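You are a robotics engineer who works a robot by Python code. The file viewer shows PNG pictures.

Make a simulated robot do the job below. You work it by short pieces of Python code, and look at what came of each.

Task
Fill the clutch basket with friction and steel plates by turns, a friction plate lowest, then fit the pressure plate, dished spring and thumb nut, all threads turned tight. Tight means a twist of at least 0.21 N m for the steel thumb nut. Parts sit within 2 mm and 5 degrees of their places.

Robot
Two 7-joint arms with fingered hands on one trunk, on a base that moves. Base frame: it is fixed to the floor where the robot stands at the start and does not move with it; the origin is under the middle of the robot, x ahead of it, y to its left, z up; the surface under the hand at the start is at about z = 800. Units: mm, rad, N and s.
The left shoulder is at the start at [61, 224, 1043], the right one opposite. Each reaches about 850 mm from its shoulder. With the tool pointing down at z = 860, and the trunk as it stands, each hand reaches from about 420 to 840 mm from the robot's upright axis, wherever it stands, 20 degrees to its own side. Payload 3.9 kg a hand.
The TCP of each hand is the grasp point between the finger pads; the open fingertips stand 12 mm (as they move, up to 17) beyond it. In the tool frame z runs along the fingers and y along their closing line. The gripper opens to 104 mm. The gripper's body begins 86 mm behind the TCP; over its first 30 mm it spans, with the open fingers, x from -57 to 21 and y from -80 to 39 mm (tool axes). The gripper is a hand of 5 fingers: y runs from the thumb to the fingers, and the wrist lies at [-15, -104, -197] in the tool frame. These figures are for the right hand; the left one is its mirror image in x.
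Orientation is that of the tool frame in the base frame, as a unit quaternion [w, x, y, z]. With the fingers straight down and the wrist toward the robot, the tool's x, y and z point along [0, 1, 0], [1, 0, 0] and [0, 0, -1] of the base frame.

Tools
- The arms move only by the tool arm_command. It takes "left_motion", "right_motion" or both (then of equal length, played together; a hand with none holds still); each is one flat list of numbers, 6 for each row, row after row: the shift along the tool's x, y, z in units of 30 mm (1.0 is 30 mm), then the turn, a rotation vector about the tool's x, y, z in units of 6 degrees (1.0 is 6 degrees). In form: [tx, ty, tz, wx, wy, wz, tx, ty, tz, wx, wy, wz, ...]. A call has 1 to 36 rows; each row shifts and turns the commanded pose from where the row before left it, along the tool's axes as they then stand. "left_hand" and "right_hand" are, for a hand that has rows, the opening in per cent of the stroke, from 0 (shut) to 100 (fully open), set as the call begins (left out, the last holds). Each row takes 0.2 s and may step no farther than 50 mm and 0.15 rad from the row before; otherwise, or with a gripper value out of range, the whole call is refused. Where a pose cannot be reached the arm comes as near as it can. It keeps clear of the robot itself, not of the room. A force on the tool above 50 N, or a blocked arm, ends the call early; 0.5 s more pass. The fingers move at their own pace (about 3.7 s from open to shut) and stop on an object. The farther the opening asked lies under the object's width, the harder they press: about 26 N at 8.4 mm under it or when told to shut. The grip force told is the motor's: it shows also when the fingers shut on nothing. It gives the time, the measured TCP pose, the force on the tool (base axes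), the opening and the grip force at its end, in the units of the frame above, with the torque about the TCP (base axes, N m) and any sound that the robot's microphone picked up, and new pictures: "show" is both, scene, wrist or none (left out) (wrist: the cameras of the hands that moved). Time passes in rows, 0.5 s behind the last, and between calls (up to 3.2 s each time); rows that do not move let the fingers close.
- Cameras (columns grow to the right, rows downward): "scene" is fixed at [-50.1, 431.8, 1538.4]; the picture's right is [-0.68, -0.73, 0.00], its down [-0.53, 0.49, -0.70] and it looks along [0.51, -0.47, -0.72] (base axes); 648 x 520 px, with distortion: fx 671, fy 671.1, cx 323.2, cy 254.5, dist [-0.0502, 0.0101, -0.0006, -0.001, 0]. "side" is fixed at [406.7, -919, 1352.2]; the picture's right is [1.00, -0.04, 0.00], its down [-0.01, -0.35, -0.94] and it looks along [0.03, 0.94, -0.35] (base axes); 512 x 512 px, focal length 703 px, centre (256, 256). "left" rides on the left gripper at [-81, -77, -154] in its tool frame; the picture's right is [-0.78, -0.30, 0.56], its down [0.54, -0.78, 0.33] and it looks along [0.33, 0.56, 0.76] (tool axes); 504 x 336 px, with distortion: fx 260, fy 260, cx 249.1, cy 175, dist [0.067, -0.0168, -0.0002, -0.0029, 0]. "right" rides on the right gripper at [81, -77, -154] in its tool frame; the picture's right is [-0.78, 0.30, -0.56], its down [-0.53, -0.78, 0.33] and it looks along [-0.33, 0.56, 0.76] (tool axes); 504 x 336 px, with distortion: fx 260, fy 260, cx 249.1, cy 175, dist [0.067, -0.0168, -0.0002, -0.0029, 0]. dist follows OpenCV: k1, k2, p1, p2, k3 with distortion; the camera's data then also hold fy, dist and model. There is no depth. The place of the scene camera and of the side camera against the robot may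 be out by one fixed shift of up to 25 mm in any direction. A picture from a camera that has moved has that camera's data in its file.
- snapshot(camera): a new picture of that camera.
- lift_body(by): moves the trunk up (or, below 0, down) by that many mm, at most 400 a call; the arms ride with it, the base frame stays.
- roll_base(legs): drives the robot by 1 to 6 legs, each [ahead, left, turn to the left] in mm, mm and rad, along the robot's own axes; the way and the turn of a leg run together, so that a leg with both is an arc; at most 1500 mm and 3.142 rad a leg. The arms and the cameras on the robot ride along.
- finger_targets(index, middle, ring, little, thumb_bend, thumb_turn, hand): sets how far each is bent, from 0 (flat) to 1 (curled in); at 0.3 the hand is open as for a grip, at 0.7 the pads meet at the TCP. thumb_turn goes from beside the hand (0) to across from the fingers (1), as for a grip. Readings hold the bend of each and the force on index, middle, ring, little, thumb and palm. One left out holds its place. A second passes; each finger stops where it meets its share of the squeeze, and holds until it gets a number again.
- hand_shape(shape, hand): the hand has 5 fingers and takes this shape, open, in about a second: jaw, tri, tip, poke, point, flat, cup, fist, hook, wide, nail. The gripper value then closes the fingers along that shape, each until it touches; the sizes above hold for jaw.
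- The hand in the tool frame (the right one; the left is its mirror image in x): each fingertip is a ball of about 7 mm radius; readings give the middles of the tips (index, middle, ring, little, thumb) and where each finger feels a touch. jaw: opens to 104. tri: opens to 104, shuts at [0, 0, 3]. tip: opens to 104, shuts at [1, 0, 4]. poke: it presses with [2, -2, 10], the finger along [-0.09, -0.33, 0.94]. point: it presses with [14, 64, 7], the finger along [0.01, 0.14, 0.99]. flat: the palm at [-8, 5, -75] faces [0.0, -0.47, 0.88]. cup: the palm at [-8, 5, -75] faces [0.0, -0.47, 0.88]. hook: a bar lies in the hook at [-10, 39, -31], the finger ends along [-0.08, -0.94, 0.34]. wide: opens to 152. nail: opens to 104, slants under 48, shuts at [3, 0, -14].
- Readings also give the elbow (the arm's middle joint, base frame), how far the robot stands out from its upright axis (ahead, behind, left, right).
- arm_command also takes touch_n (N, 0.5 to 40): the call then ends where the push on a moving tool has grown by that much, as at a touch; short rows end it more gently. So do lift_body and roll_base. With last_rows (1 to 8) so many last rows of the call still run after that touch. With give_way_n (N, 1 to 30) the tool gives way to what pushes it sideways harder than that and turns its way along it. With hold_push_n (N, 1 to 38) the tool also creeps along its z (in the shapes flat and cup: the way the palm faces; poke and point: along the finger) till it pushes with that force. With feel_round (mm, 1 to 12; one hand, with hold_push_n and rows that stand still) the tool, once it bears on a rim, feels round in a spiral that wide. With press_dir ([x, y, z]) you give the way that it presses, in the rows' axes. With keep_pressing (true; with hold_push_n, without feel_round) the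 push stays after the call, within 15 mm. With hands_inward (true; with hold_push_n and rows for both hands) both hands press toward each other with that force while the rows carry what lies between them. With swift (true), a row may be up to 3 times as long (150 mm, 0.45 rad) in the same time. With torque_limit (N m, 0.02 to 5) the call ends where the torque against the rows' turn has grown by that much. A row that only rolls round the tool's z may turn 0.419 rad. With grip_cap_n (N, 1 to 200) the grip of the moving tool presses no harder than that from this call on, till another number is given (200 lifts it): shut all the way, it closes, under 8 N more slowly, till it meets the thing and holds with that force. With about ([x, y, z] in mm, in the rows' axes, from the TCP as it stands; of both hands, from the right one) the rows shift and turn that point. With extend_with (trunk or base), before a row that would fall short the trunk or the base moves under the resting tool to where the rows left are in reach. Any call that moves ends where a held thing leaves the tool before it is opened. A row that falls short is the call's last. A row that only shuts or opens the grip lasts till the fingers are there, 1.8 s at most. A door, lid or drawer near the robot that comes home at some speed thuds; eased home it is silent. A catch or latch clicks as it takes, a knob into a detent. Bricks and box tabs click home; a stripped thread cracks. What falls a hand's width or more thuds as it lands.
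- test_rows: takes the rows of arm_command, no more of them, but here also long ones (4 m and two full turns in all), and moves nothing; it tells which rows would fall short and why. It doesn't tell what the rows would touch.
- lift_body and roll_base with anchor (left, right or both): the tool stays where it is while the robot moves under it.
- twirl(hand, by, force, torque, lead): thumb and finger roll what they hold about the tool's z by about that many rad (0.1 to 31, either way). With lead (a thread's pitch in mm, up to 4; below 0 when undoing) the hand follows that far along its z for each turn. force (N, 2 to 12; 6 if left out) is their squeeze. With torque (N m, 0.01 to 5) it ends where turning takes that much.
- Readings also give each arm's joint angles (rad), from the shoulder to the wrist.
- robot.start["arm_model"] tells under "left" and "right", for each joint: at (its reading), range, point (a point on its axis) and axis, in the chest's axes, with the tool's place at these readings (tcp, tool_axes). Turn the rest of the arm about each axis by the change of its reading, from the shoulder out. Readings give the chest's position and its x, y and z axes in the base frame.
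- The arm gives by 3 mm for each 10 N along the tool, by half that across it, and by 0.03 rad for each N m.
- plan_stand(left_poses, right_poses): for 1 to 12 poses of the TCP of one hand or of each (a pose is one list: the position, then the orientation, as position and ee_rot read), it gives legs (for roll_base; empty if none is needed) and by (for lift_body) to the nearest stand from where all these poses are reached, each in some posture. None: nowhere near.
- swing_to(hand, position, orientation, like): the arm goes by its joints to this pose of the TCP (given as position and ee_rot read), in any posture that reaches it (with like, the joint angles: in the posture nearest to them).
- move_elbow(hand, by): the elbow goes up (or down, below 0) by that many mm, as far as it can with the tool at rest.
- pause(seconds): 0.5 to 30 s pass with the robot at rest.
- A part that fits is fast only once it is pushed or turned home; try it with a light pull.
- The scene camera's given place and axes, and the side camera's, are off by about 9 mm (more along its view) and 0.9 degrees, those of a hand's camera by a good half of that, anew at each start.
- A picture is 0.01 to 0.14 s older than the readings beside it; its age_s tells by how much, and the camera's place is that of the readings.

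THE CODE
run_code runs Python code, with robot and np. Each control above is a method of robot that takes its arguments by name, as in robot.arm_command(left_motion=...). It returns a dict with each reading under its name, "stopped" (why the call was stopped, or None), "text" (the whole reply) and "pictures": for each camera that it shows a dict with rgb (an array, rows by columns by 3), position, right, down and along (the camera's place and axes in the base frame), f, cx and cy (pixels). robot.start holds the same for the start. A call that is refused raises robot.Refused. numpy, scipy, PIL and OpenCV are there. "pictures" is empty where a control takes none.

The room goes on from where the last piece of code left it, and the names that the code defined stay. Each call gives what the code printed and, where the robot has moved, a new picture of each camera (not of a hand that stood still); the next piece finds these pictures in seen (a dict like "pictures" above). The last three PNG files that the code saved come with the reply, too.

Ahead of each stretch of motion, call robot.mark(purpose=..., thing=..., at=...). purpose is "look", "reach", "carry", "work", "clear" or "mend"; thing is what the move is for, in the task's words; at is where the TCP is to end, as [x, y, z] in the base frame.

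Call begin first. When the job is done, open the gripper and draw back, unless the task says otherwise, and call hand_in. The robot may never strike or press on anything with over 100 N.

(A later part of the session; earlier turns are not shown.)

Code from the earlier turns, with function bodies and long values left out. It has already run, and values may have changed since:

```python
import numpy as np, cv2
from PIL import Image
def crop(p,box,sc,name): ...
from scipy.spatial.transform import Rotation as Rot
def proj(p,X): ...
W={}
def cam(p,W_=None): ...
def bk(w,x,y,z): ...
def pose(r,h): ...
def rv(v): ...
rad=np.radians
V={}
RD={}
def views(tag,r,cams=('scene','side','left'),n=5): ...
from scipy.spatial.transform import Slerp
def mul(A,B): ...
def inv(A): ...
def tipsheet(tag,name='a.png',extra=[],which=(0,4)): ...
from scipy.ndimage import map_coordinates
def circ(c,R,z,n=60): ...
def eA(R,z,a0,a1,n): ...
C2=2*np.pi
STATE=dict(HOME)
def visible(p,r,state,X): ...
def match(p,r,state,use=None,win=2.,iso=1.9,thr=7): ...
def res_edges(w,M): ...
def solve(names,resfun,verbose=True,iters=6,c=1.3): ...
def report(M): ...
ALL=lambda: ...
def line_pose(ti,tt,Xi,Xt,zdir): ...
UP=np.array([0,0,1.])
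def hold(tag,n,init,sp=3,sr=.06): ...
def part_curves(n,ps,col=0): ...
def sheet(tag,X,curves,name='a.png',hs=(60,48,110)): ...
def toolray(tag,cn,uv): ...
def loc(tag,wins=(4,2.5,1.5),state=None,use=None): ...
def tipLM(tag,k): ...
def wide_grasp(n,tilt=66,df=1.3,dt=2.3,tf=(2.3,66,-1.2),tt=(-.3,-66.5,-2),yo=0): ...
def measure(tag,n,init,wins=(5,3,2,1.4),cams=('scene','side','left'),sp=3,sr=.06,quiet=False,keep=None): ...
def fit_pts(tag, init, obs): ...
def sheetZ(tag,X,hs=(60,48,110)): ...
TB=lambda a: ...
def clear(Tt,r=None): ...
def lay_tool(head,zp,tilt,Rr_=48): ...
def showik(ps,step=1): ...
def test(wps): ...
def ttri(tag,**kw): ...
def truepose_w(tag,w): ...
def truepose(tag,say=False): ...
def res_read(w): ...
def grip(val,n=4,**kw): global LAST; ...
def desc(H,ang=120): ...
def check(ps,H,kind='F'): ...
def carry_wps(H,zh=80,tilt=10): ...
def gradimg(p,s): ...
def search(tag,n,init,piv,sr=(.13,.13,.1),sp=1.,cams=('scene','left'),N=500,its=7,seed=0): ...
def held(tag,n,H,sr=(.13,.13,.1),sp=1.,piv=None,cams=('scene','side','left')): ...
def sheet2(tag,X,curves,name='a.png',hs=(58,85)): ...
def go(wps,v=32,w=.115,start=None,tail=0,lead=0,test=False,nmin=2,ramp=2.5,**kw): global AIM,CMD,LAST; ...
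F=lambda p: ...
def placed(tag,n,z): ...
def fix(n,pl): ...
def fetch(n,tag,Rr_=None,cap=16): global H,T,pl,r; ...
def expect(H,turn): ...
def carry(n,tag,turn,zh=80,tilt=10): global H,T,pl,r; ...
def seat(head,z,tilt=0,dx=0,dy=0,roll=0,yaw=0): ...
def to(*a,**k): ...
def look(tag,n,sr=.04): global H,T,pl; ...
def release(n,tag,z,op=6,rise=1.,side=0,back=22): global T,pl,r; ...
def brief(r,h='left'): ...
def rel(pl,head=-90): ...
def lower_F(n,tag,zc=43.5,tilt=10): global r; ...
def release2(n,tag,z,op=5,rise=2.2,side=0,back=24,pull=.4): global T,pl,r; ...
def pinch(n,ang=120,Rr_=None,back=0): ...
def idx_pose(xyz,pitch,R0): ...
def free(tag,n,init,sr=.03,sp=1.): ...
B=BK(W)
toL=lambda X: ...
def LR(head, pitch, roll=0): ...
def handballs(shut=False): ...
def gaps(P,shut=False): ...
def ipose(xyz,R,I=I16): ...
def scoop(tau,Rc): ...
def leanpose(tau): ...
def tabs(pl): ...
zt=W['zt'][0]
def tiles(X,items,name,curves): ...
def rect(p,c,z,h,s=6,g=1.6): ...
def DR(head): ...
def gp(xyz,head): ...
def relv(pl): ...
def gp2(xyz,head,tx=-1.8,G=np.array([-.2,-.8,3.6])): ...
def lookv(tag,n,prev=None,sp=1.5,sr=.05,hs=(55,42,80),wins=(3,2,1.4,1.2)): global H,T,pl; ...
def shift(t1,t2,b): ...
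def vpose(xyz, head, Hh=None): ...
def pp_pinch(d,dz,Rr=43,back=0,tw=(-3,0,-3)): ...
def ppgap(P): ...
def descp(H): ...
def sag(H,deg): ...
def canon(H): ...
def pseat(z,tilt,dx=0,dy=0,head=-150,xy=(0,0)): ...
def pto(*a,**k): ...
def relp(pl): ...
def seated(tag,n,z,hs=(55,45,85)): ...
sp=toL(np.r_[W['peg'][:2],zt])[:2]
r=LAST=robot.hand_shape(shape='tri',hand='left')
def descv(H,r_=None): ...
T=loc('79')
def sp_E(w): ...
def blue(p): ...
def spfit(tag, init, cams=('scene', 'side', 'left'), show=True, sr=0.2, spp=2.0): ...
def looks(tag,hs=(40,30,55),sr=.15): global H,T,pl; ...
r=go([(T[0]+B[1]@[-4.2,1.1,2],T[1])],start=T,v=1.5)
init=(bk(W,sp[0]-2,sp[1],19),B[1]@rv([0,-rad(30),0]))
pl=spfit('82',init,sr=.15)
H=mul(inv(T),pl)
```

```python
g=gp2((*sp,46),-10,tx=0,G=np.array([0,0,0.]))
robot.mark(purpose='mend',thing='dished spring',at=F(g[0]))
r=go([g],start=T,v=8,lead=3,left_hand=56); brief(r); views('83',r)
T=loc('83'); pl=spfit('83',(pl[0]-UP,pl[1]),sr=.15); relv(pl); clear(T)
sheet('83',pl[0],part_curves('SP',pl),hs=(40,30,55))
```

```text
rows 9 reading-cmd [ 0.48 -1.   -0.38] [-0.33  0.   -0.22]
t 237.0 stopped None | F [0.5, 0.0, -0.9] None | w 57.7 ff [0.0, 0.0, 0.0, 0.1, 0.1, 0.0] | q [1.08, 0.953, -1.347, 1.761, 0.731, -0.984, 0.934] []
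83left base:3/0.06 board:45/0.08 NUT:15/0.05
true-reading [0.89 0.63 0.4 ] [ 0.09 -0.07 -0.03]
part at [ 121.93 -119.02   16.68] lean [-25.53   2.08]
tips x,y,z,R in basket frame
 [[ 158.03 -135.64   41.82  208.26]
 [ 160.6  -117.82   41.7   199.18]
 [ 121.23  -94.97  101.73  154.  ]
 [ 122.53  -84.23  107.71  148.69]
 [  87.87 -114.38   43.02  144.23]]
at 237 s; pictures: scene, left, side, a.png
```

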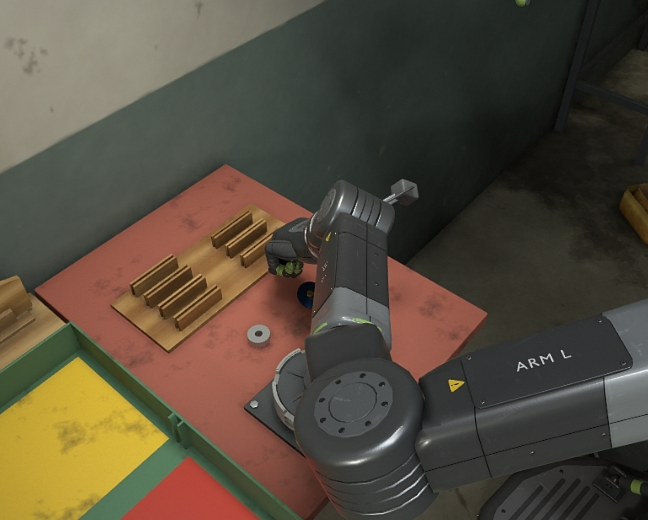

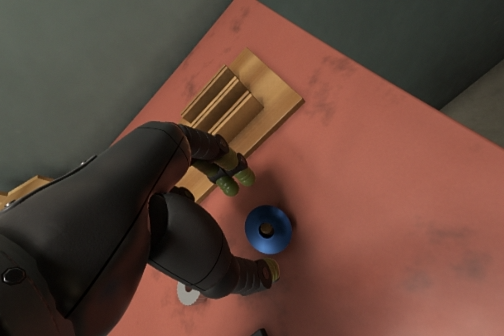

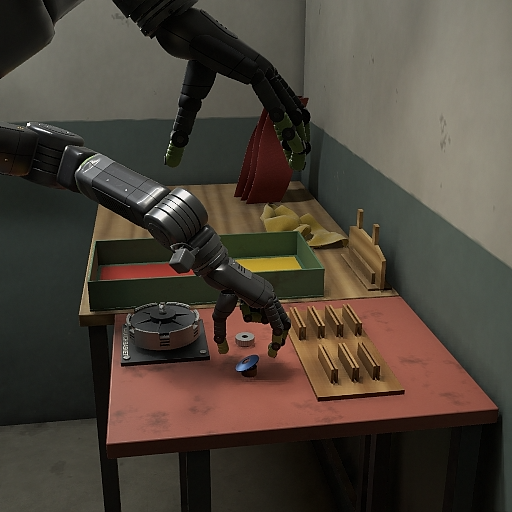

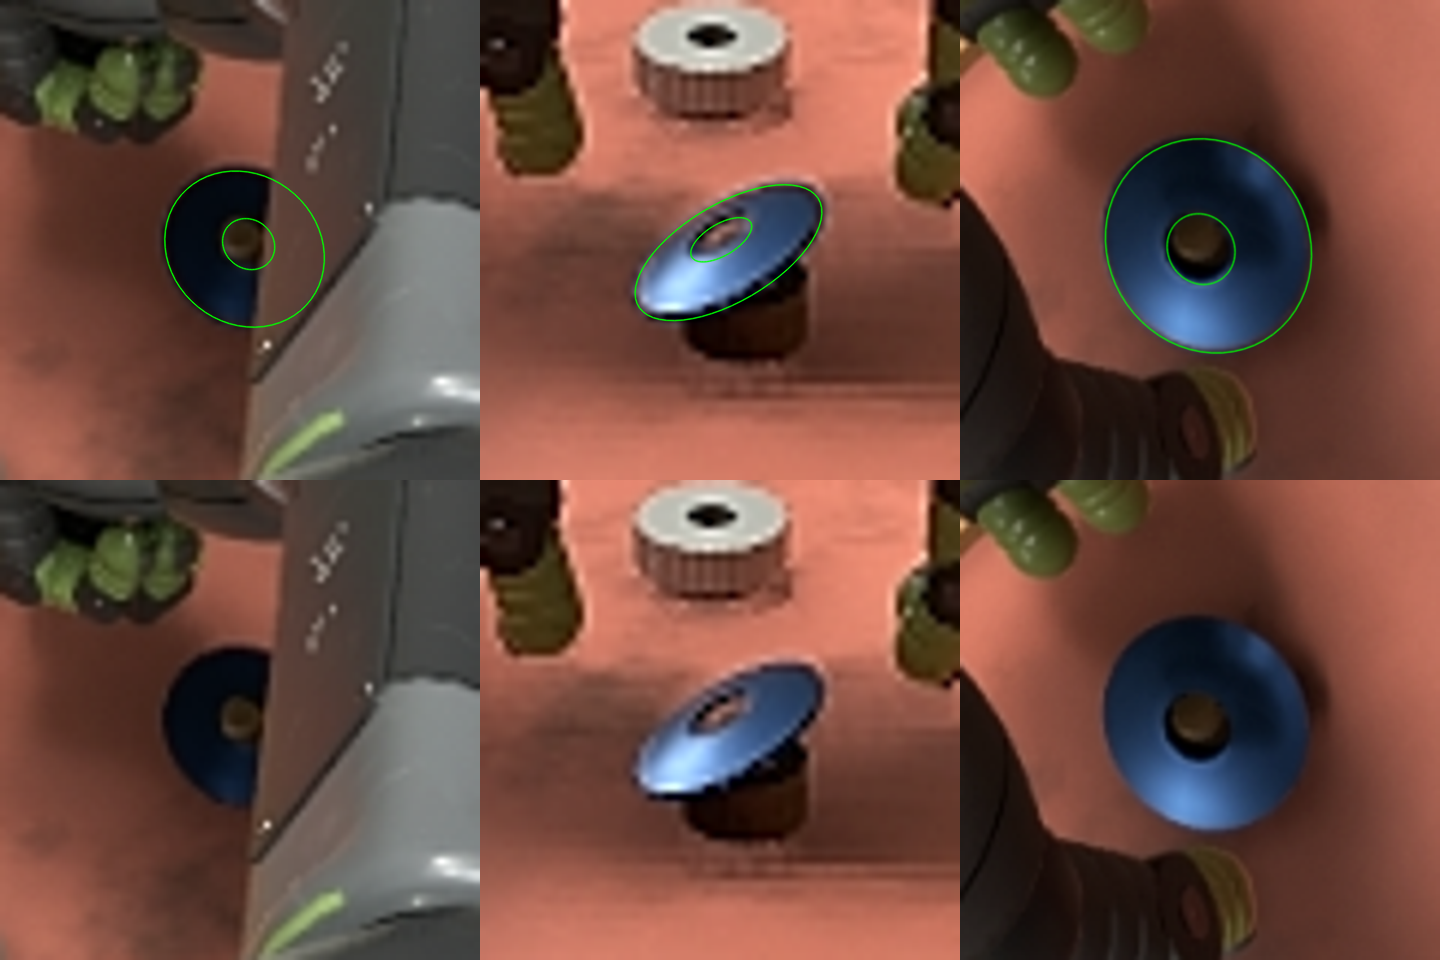

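```python
TILT=pl; fix('SP',pl)
r=LAST=robot.hand_shape(shape='nail',hand='left'); brief(r); print(r['left_fingertips'])
g=gp2((*sp,40),-6,tx=0,G=np.array([0,0,0.]))
r=go([g],start=T,v=1.2,left_hand=46); brief(r); views('84',r,n=12); print(r['left_fingertips'],r['left_bend'])
T=loc('84'); clear(T)
tipsheet('84','a.png')
crop(np.clip(V['84']['side']['f32']*2.4,0,255).astype(np.uint8),(205,300,300,385),11,'b.png')
```

```text
t 237.9 stopped None | F [-0.4, 0.3, 0.0] None | w 97.1 ff [0.0, 0.0, 0.0, 0.0, 0.0, 0.0] | q [1.08, 0.953, -1.347, 1.759, 0.731, -0.983, 0.934] []
[[0.0, 57.8, 2.4], [9.1, -4.6, -45.5], [25.0, -7.1, -55.9], [35.8, -7.7, -61.9], [0.2, -59.4, 1.6]]
rows 8 reading-cmd [ 1.57 -0.44  0.88] [-0.48  0.01 -0.12]
t 240.0 stopped None | F [-1.0, 0.6, 0.0] None | w 48.5 ff [0.0, 0.0, 0.0, 0.0, 0.0, 0.0] | q [1.063, 0.934, -1.339, 1.754, 0.684, -1.026, 1.018] []
[[-0.5, 30.9, -13.4], [9.4, -3.8, -46.5], [25.4, -7.3, -55.3], [35.8, -7.7, -61.9], [-0.8, -32.4, -14.4]] [0.6, 0.93, 0.95, 0.96, 0.38, 1.0]
84left base:2/0.11 board:46/0.08 NUT:5/1.17 SP:33/0.19
true-reading [-0.27 -0.41  0.65] [ 0.16 -0.22  0.27]
tips x,y,z,R in basket frame
 [[ 155.48 -123.75   54.99  198.72]
 [ 121.84 -110.45   87.99  164.45]
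 [ 119.9   -94.17   96.75  152.46]
 [ 120.5   -83.76  103.34  146.76]
 [  92.45 -117.86   55.83  149.79]]
0 scene (278, 249, 308, 279)
0 side (254, 325, 284, 355)
0 left (197, 149, 257, 209)
4 scene (309, 272, 339, 302)
4 side (212, 326, 242, 356)
4 left (220, 229, 280, 289)
at 240 s; pictures: scene, left, side, a.png, b.png
```

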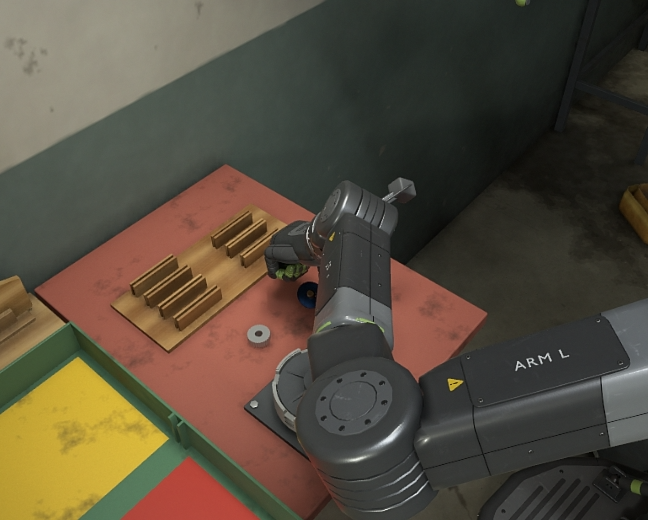

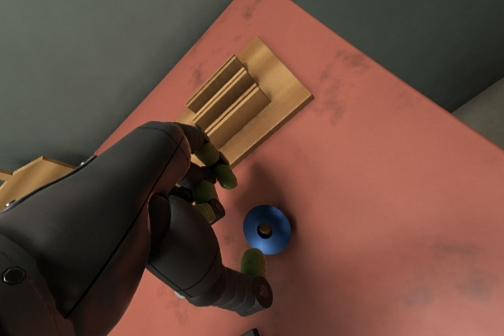

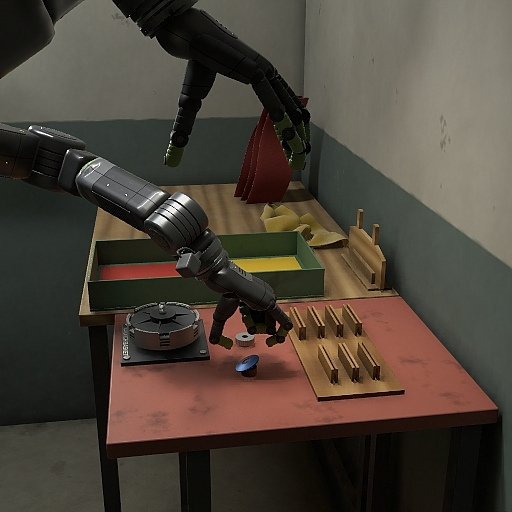

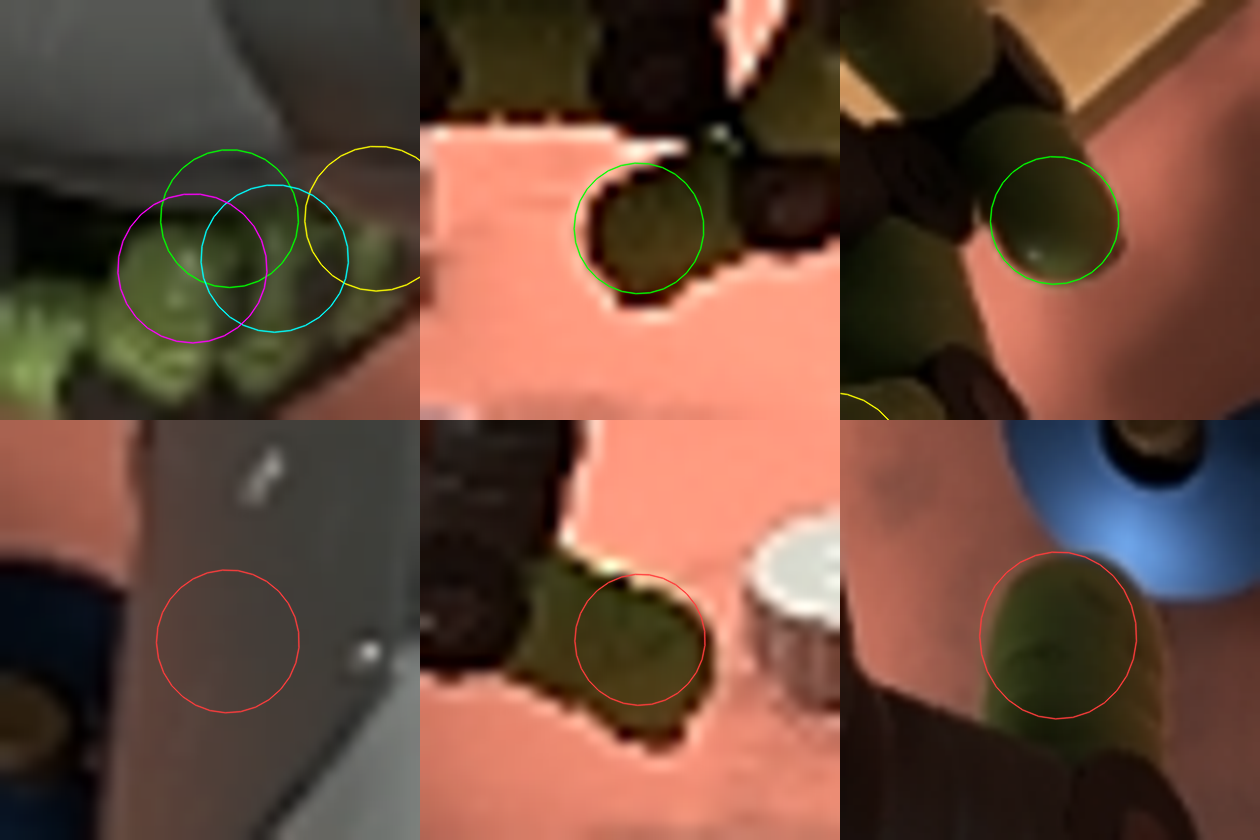

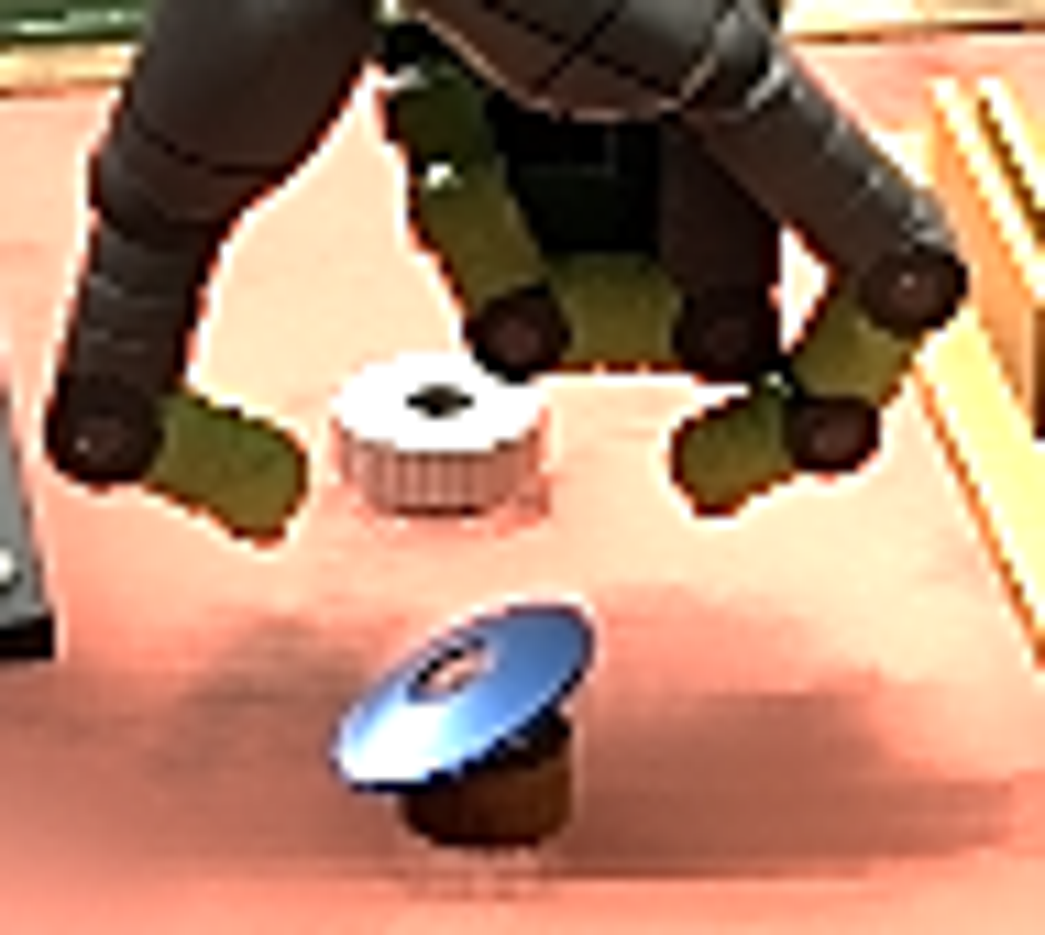

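```python
for t1,t2 in(('77','80'),('80','81'),('81','82'),('77','82'),('76','77'),('78','80')):
    print(t1,t2,'index',shift(t1,t2,(232,158,256,180)),'thumb',shift(t1,t2,(250,250,275,272)),[ (RD[t]['left_fingertips'][0][1],RD[t]['left_fingertips'][1][1],RD[t]['left_fingertips'][4][1],RD[t]['left_gripper_width']) for t in (t1,t2)])
box=(205,150,295,280)
ims=[np.array(Image.fromarray(np.clip(V[t]['left']['f32']*2.4,0,255).astype(np.uint8)).crop(box).resize((450,650),Image.BICUBIC)) for t in ('77','80','81','82')]
for im in ims:
    im[::50]=255; im[:,::50]=255
Image.fromarray(np.hstack(ims)).save('a.png')
def rectT(p,Tt,x,y0,y1,z0,z1,s=9,g=2.):
    Y,Z=np.meshgrid(np.arange(y0,y1,1/s),np.arange(z0,z1,1/s)); P=np.c_[Y.ravel()*0+x,Y.ravel(),Z.ravel()]@Tt[1].T+Tt[0]
    uv=proj(cam(p),P).reshape(*Y.shape,2).astype(np.float32); im=np.clip(255*(np.maximum(cv2.remap(p['f32'].astype(np.float32),uv,None,cv2.INTER_CUBIC),0)/255*g)**.8,0,255).astype(np.uint8)
    im[::10*s,::2]=255; im[::2,::10*s]=255; return im
Image.fromarray(np.vstack([rectT(V['84']['side'],T,-1,-70,70,-40,10),rectT(V['81']['side'],truepose('81'),-1,-70,70,-30,20)])).save('b.png')
```

```text
77 80 index (array([-0.5, -2. ]), 0.96) thumb (array([1.12, 1.88]), 0.96) [(19.9, 20.2, -22.3, 30.8), (22.7, 23.4, -24.1, 35.0)]
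80 81 index (array([0.62, 1.5 ]), 0.92) thumb (array([-1.25, -3.88]), 0.93) [(22.7, 23.4, -24.1, 35.0), (21.0, 23.1, -21.1, 31.9)]
81 82 index (array([0., 0.]), 1.0) thumb (array([0.12, 0.62]), 0.97) [(21.0, 23.1, -21.1, 31.9), (22.3, 21.6, -23.3, 28.4)]
77 82 index (array([-0.12, -0.75]), 0.83) thumb (array([ 0.  , -1.38]), 0.97) [(19.9, 20.2, -22.3, 30.8), (22.3, 21.6, -23.3, 28.4)]
76 77 index (array([3.12, 6.  ]), 0.75) thumb (array([-2.5, -6. ]), 0.81) [(28.8, 29.0, -30.2, 43.5), (19.9, 20.2, -22.3, 30.8)]
78 80 index (array([1.12, 2.12]), 0.91) thumb (array([-1.62, -5.  ]), 0.92) [(26.6, 26.8, -27.6, 39.3), (22.7, 23.4, -24.1, 35.0)]
at 240 s; pictures: a.png, b.png
```

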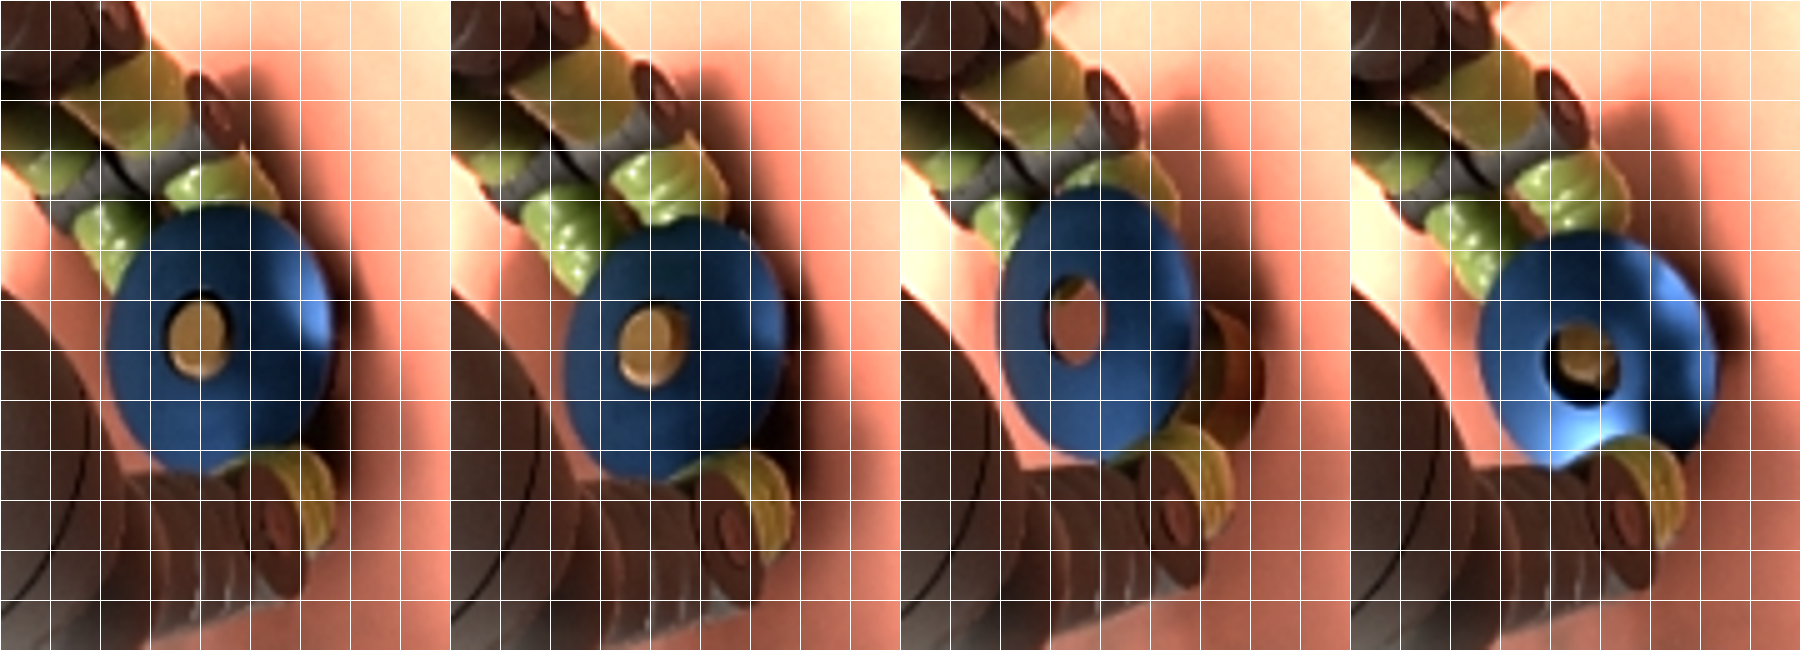

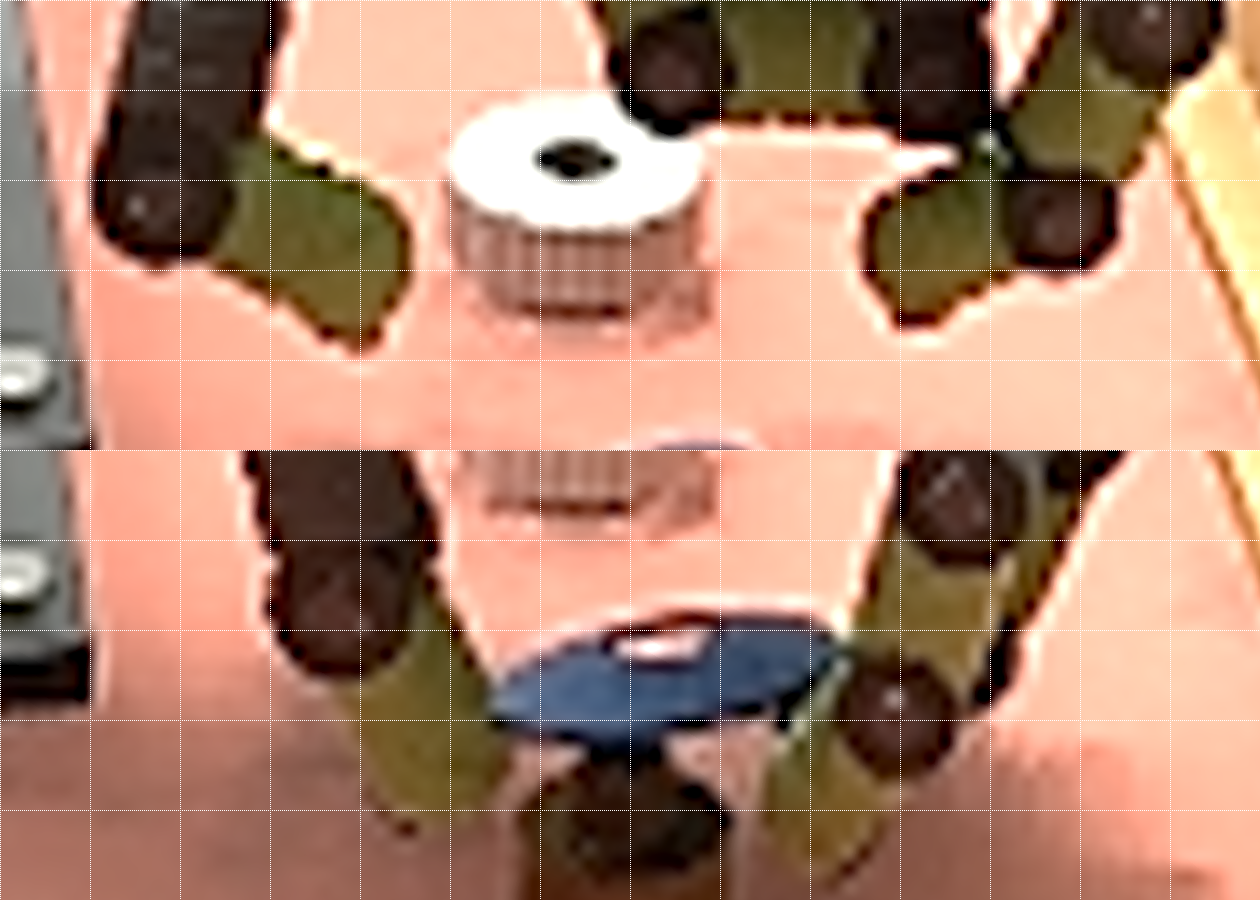

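```python
pl=spfit('84',TILT,sr=.04,spp=.7); relv(pl); TILT=((pl[0]+TILT[0])/2,Slerp([0,1],Rot.from_matrix([pl[1],TILT[1]]))(.5).as_matrix()); fix('SP',TILT); relv(TILT)
def nailpose(S,up=0,head=-5,c=(-.8,-.5,-8.6),tx=1.1):
    z=-S[1][:,2]; y=DR(head)[:,1]; y=y-z*(y@z); y/=np.linalg.norm(y); R=np.c_[np.cross(y,z),y,z]@rv([rad(tx),0,0]); return S[0]-up*z-R@np.array(c),R
g=nailpose(TILT); test([nailpose(TILT,18),g])
robot.mark(purpose='mend',thing='dished spring',at=F(g[0]))
r=go([nailpose(TILT,19),nailpose(TILT,11)],start=T,v=[8,5],w=.1,left_hand=42); brief(r); views('85',r,n=10); print(r['left_fingertips'])
T=loc('85'); H=mul(inv(T),TILT); descv(H); clear(T)
def sideview(tag,name='b.png',x=-1,z0=-35,z1=25):
    Image.fromarray(rectT(V[tag]['side'],truepose(tag),x,-70,70,z0,z1)).save(name)
sideview('85',z0=-30,z1=30); sheet('85',TILT[0],part_curves('SP',TILT),hs=(40,40,65))
```

```text
part at [ 121.85 -118.98   16.69] lean [-24.72   2.09]
part at [ 121.89 -119.     16.68] lean [-25.12   2.08]
every row is in reach
left fingertips at the last pose, as now bent (base frame): [[461.0, 35.0, 835.0], [415.0, 43.0, 850.0], [408.0, 59.0, 856.0], [404.0, 70.0, 862.0], [404.0, 33.0, 809.0]]
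rows 9 reading-cmd [ 0.17 -0.03  1.69] [ 0.26  0.22 -0.22]
t 242.1 stopped None | F [-0.6, -0.4, 0.4] None | w 43.9 ff [0.1, 0.1, 0.0, 0.1, 0.0, 0.0] | q [0.752, 0.988, -1.292, 1.876, -0.154, -0.888, 1.52] []
[[-0.7, 30.2, -14.3], [9.4, -3.8, -46.5], [25.4, -7.3, -55.3], [35.8, -7.7, -61.9], [-0.7, -28.8, -15.6]]
85left base:3/1.03 board:51/0.10 NUT:9/0.15 SP:27/0.61
true-reading [ 0.64  0.33 -0.59] [ 0.18 -0.58  0.06]
origin in tool [-2.12  0.37  2.23] axis lean (deg x,y) [-0.54  0.93]
tips: height [16.06 18.32] radial vec [[1.3, 30.1], [1.2, -28.9]] R [30.12 28.9 ]
tips x,y,z,R in basket frame
 [[ 141.87 -119.85   44.35  185.71]
 [  98.5  -105.91   59.19  144.64]
 [  93.09  -89.45   65.91  129.1 ]
 [  90.88  -78.89   71.87  120.35]
 [  88.18 -114.51   20.44  144.52]]
at 242 s; pictures: scene, left, side, b.png, a.png
```

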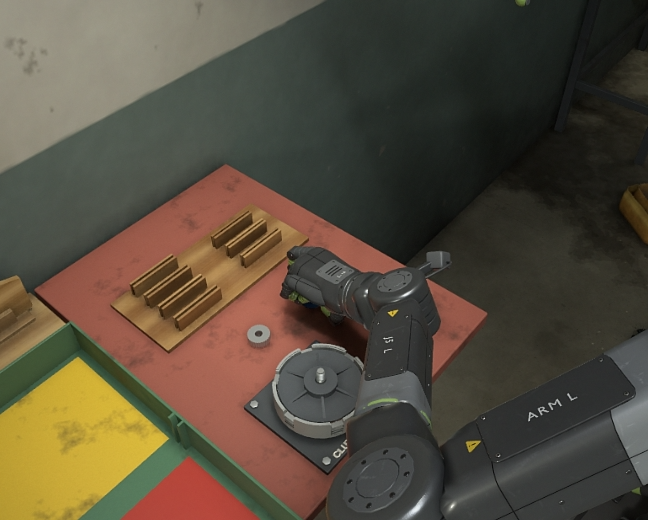

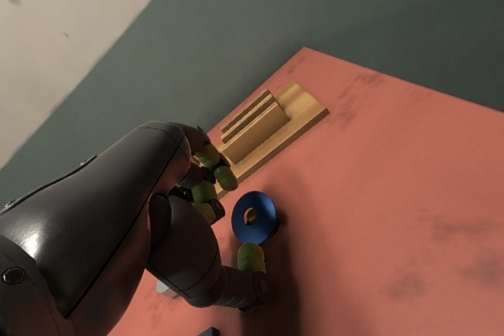

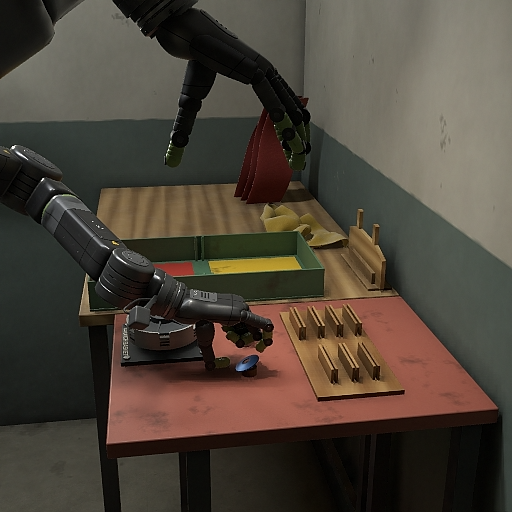

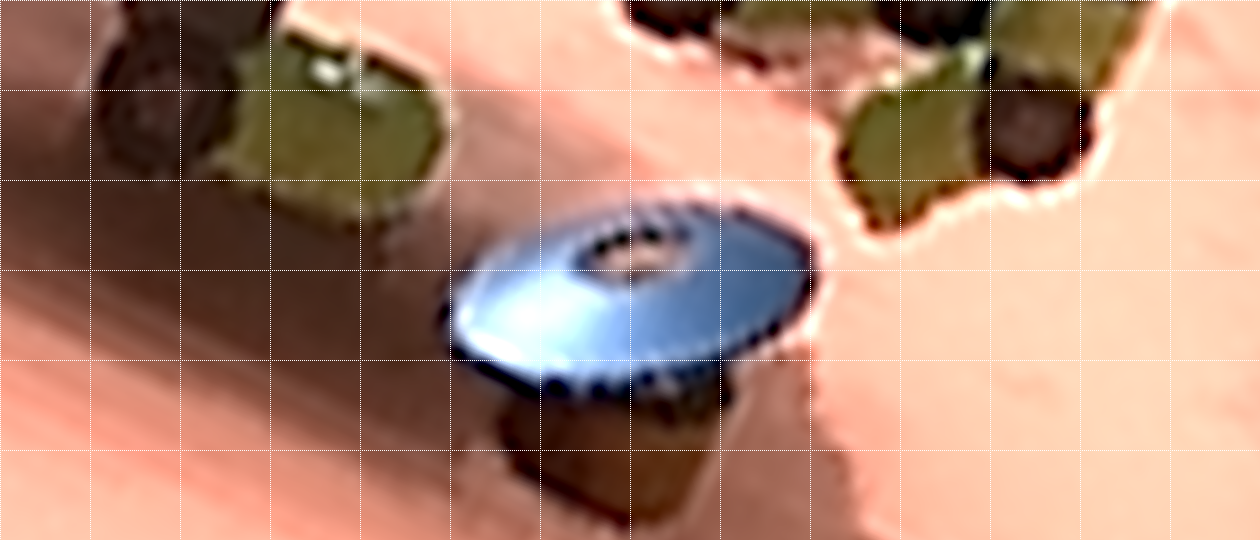

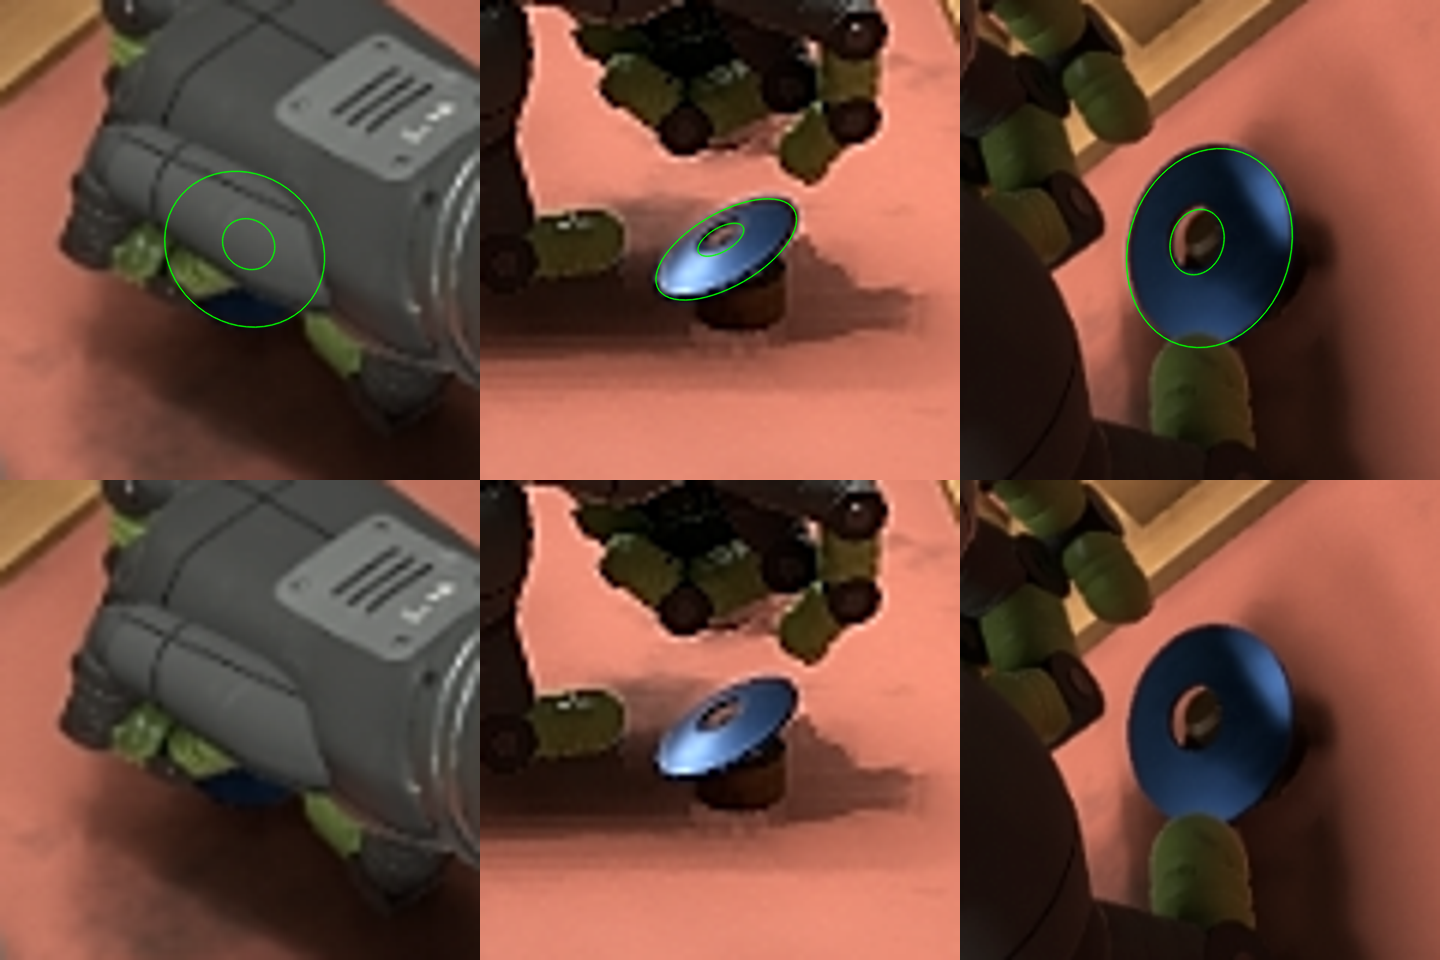

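```python
STATE.pop('SP'); e=looks('85',sr=.04); TILT=pl
g=nailpose(TILT,c=(-.8,.2,-8.3),tx=.6)
r=go([nailpose(TILT,6,c=(-.8,.2,-8.3),tx=.6),g],start=T,v=[3,2],w=.05,left_hand=33); brief(r); views('86',r,n=10); print(r['left_fingertips'],r.get('left_touch'))
H=mul(inv(g),TILT); e=looks('86',sr=.04,hs=(40,34,58)); sideview('86')
```

```text
85left base:3/0.24 board:52/0.08 NUT:8/0.11
true-reading [ 0.81  0.47 -0.16] [-0.03 -0.26  0.04]
origin in tool [-2.9  -0.13  2.13] axis lean (deg x,y) [-2.76  2.04]
tips: height [15.43 18.83] radial vec [[1.5, 30.9], [1.3, -28.0]] R [30.93 28.05]
part at [ 121.51 -119.62   16.98] lean [-25.57   4.55]
rows 8 reading-cmd [-0.47 -1.43  5.07] [-0.25 -0.   -0.16]
t 243.8 stopped None | F [-2.0, 0.0, 5.5] None | w 34.6 ff [0.2, 0.1, 0.1, 0.0, 5.9, 0.0] | q [0.707, 0.972, -1.26, 1.838, -0.222, -0.833, 1.611] []
[[-2.3, 25.2, -13.3], [9.4, -3.8, -46.5], [25.6, -6.9, -56.3], [37.1, -8.4, -62.5], [-1.3, -24.3, -15.6]] [None, None, None, None, [0.7, -51.0, -12.6]]
86left base:2/0.15 board:48/0.09 NUT:8/0.06
true-reading [ 0.85  0.5  -1.16] [ 0.   -0.13  0.12]
origin in tool [ 0.66 -0.15 -6.01] axis lean (deg x,y) [-4.06 -2.55]
tips: height [8.18 8.34] radial vec [[-3.5, 25.0], [-2.6, -24.5]] R [25.25 24.69]
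part at [ 121.55 -119.6    17.08] lean [-22.37   8.77]
at 244 s; pictures: scene, left, side, a.png, b.png
```

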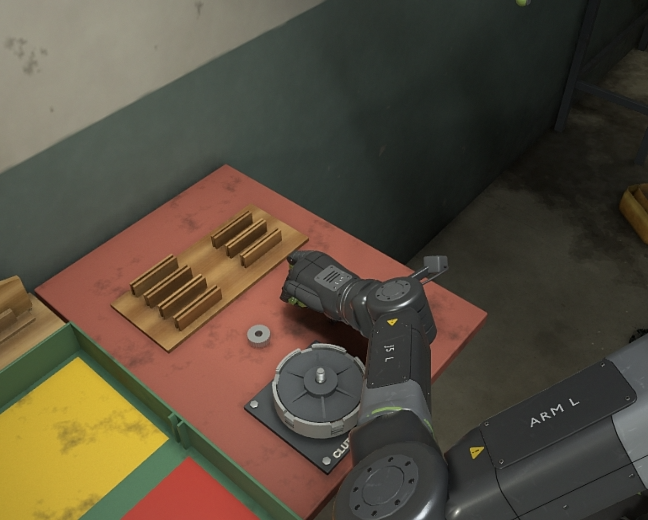

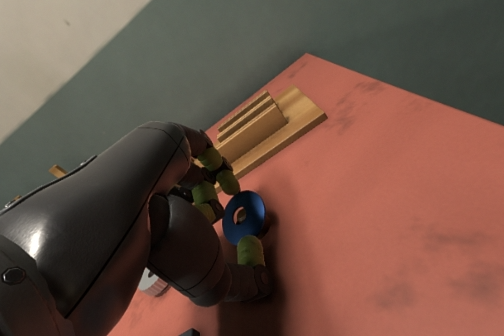

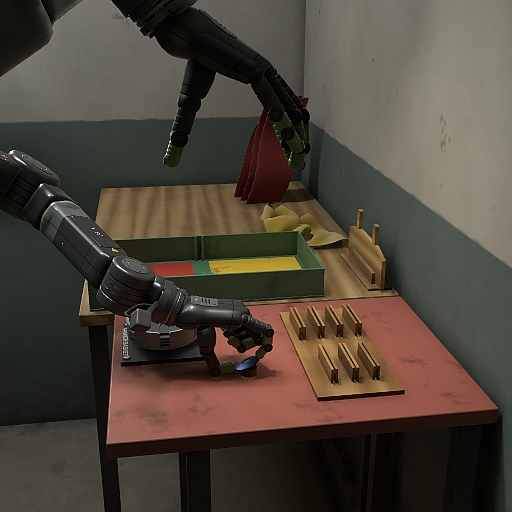

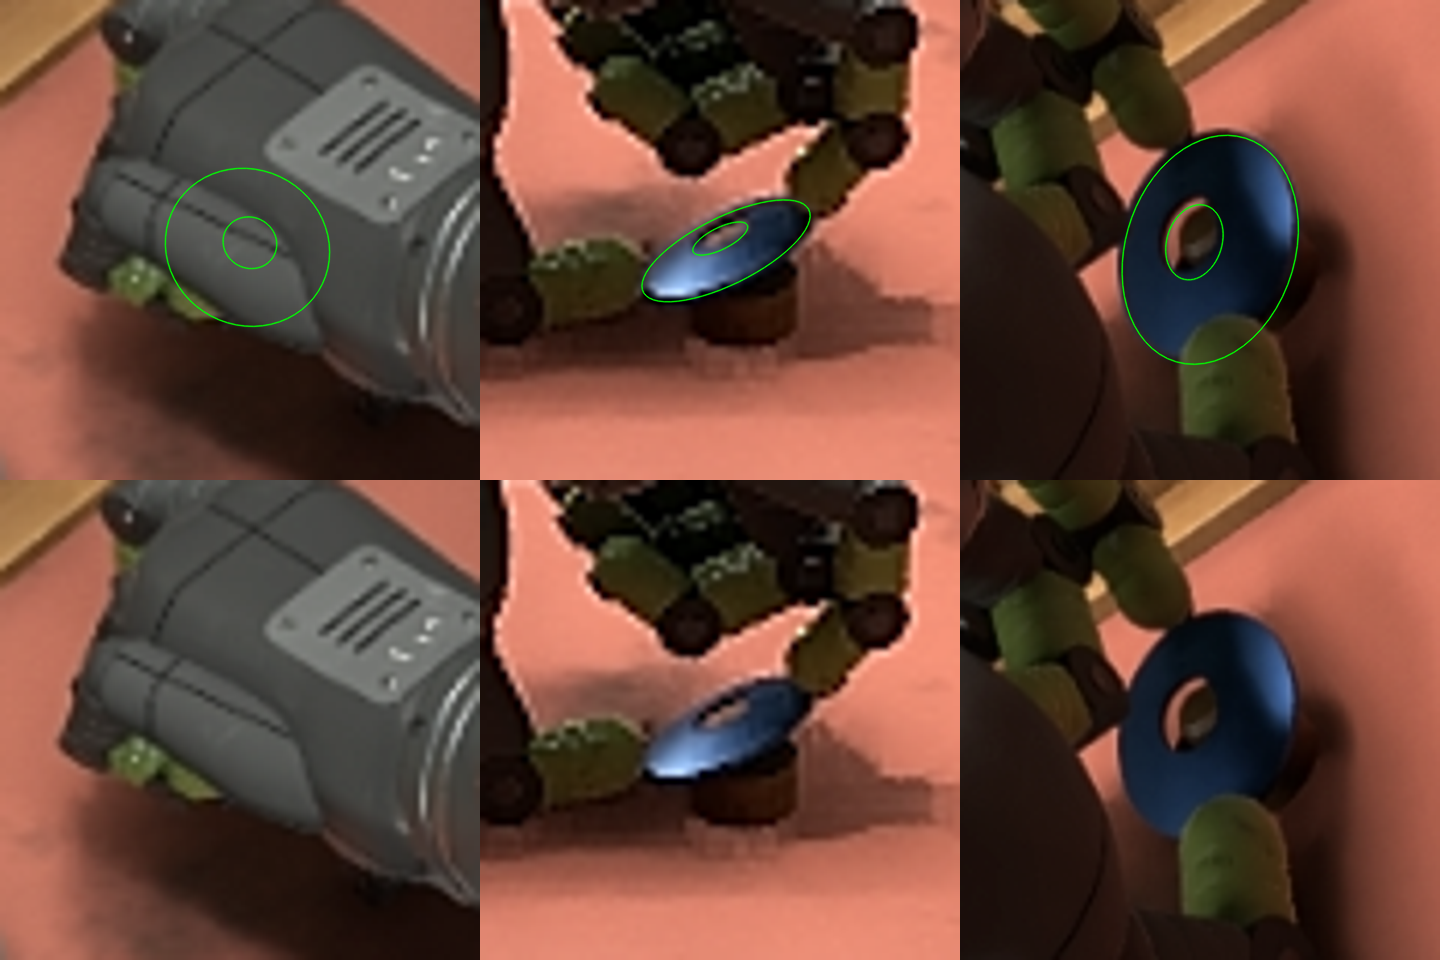

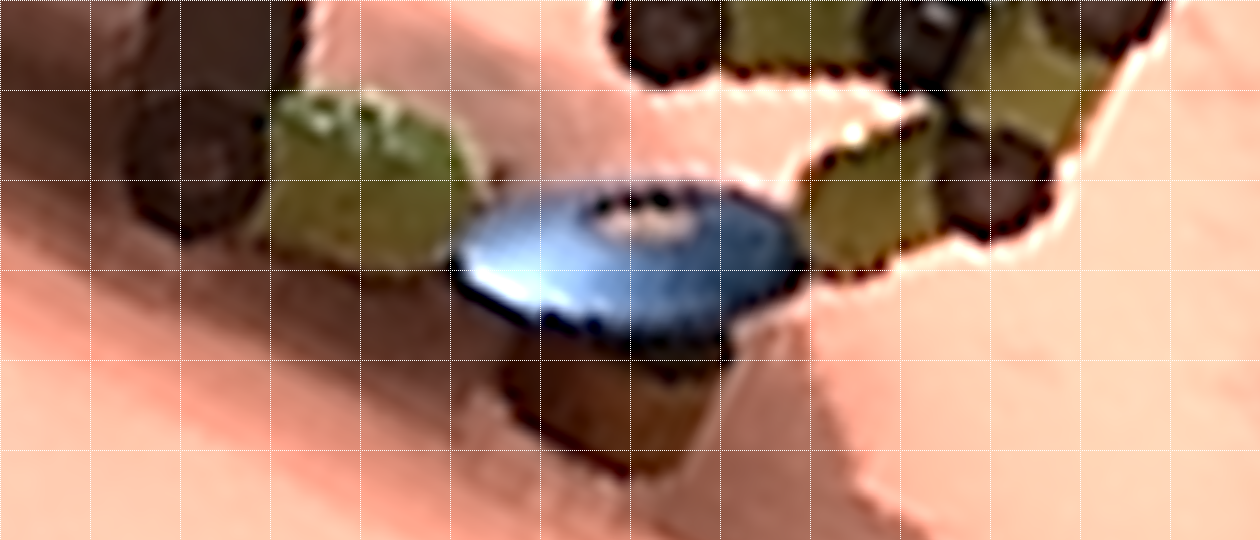

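```python
r=go([(T[0]+7.2*T[1][:,1]+1.3*T[1][:,0]+.3*UP,T[1])],start=T,v=2); brief(r); views('87',r,n=8); print(r['left_fingertips'],r.get('left_touch'))
T=loc('87'); pl=spfit('87',(bk(W,*sp,14),B[1]@rv([0,-rad(8),0])),sr=.13,spp=1.5); H=mul(inv(T),pl); descv(H); relv(pl); clear(T)
sheet('87',pl[0],part_curves('SP',pl),hs=(40,34,58)); sideview('87')
```

```text
rows 7 reading-cmd [-1.57 -1.53  0.46] [-0.19  0.25 -0.07]
t 245.5 stopped None | F [-2.6, -0.1, 2.1] None | w 35.2 ff [0.0, 0.0, 0.0, 0.1, 5.4, 0.0] | q [0.717, 0.967, -1.258, 1.82, -0.206, -0.822, 1.599] []
[[-2.3, 25.2, -13.3], [9.4, -3.8, -46.5], [25.6, -6.9, -56.3], [37.1, -8.4, -62.5], [-1.9, -25.3, -14.8]] [None, None, None, None, [-3.6, -20.2, -11.4]]
87left board:48/0.06 NUT:11/0.07
true-reading [0.87 0.75 0.22] [ 0.02 -0.28 -0.01]
origin in tool [-0.55 -3.46 -1.96] axis lean (deg x,y) [  2.11 -26.02]
tips: height [23.18  1.56] radial vec [[-0.9, 18.1], [-1.3, -22.5]] R [20.4  25.32]
part at [ 125.76 -119.79   12.24] lean [0.89 0.8 ]
tips x,y,z,R in basket frame
 [[ 146.34 -122.12   35.14  190.6 ]
 [ 106.88 -106.12   51.48  150.62]
 [ 101.21  -89.01   58.05  134.78]
 [  98.14  -76.97   62.35  124.72]
 [ 100.48 -118.88   14.18  155.66]]
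at 246 s; pictures: scene, left, side, a.png, b.png
```

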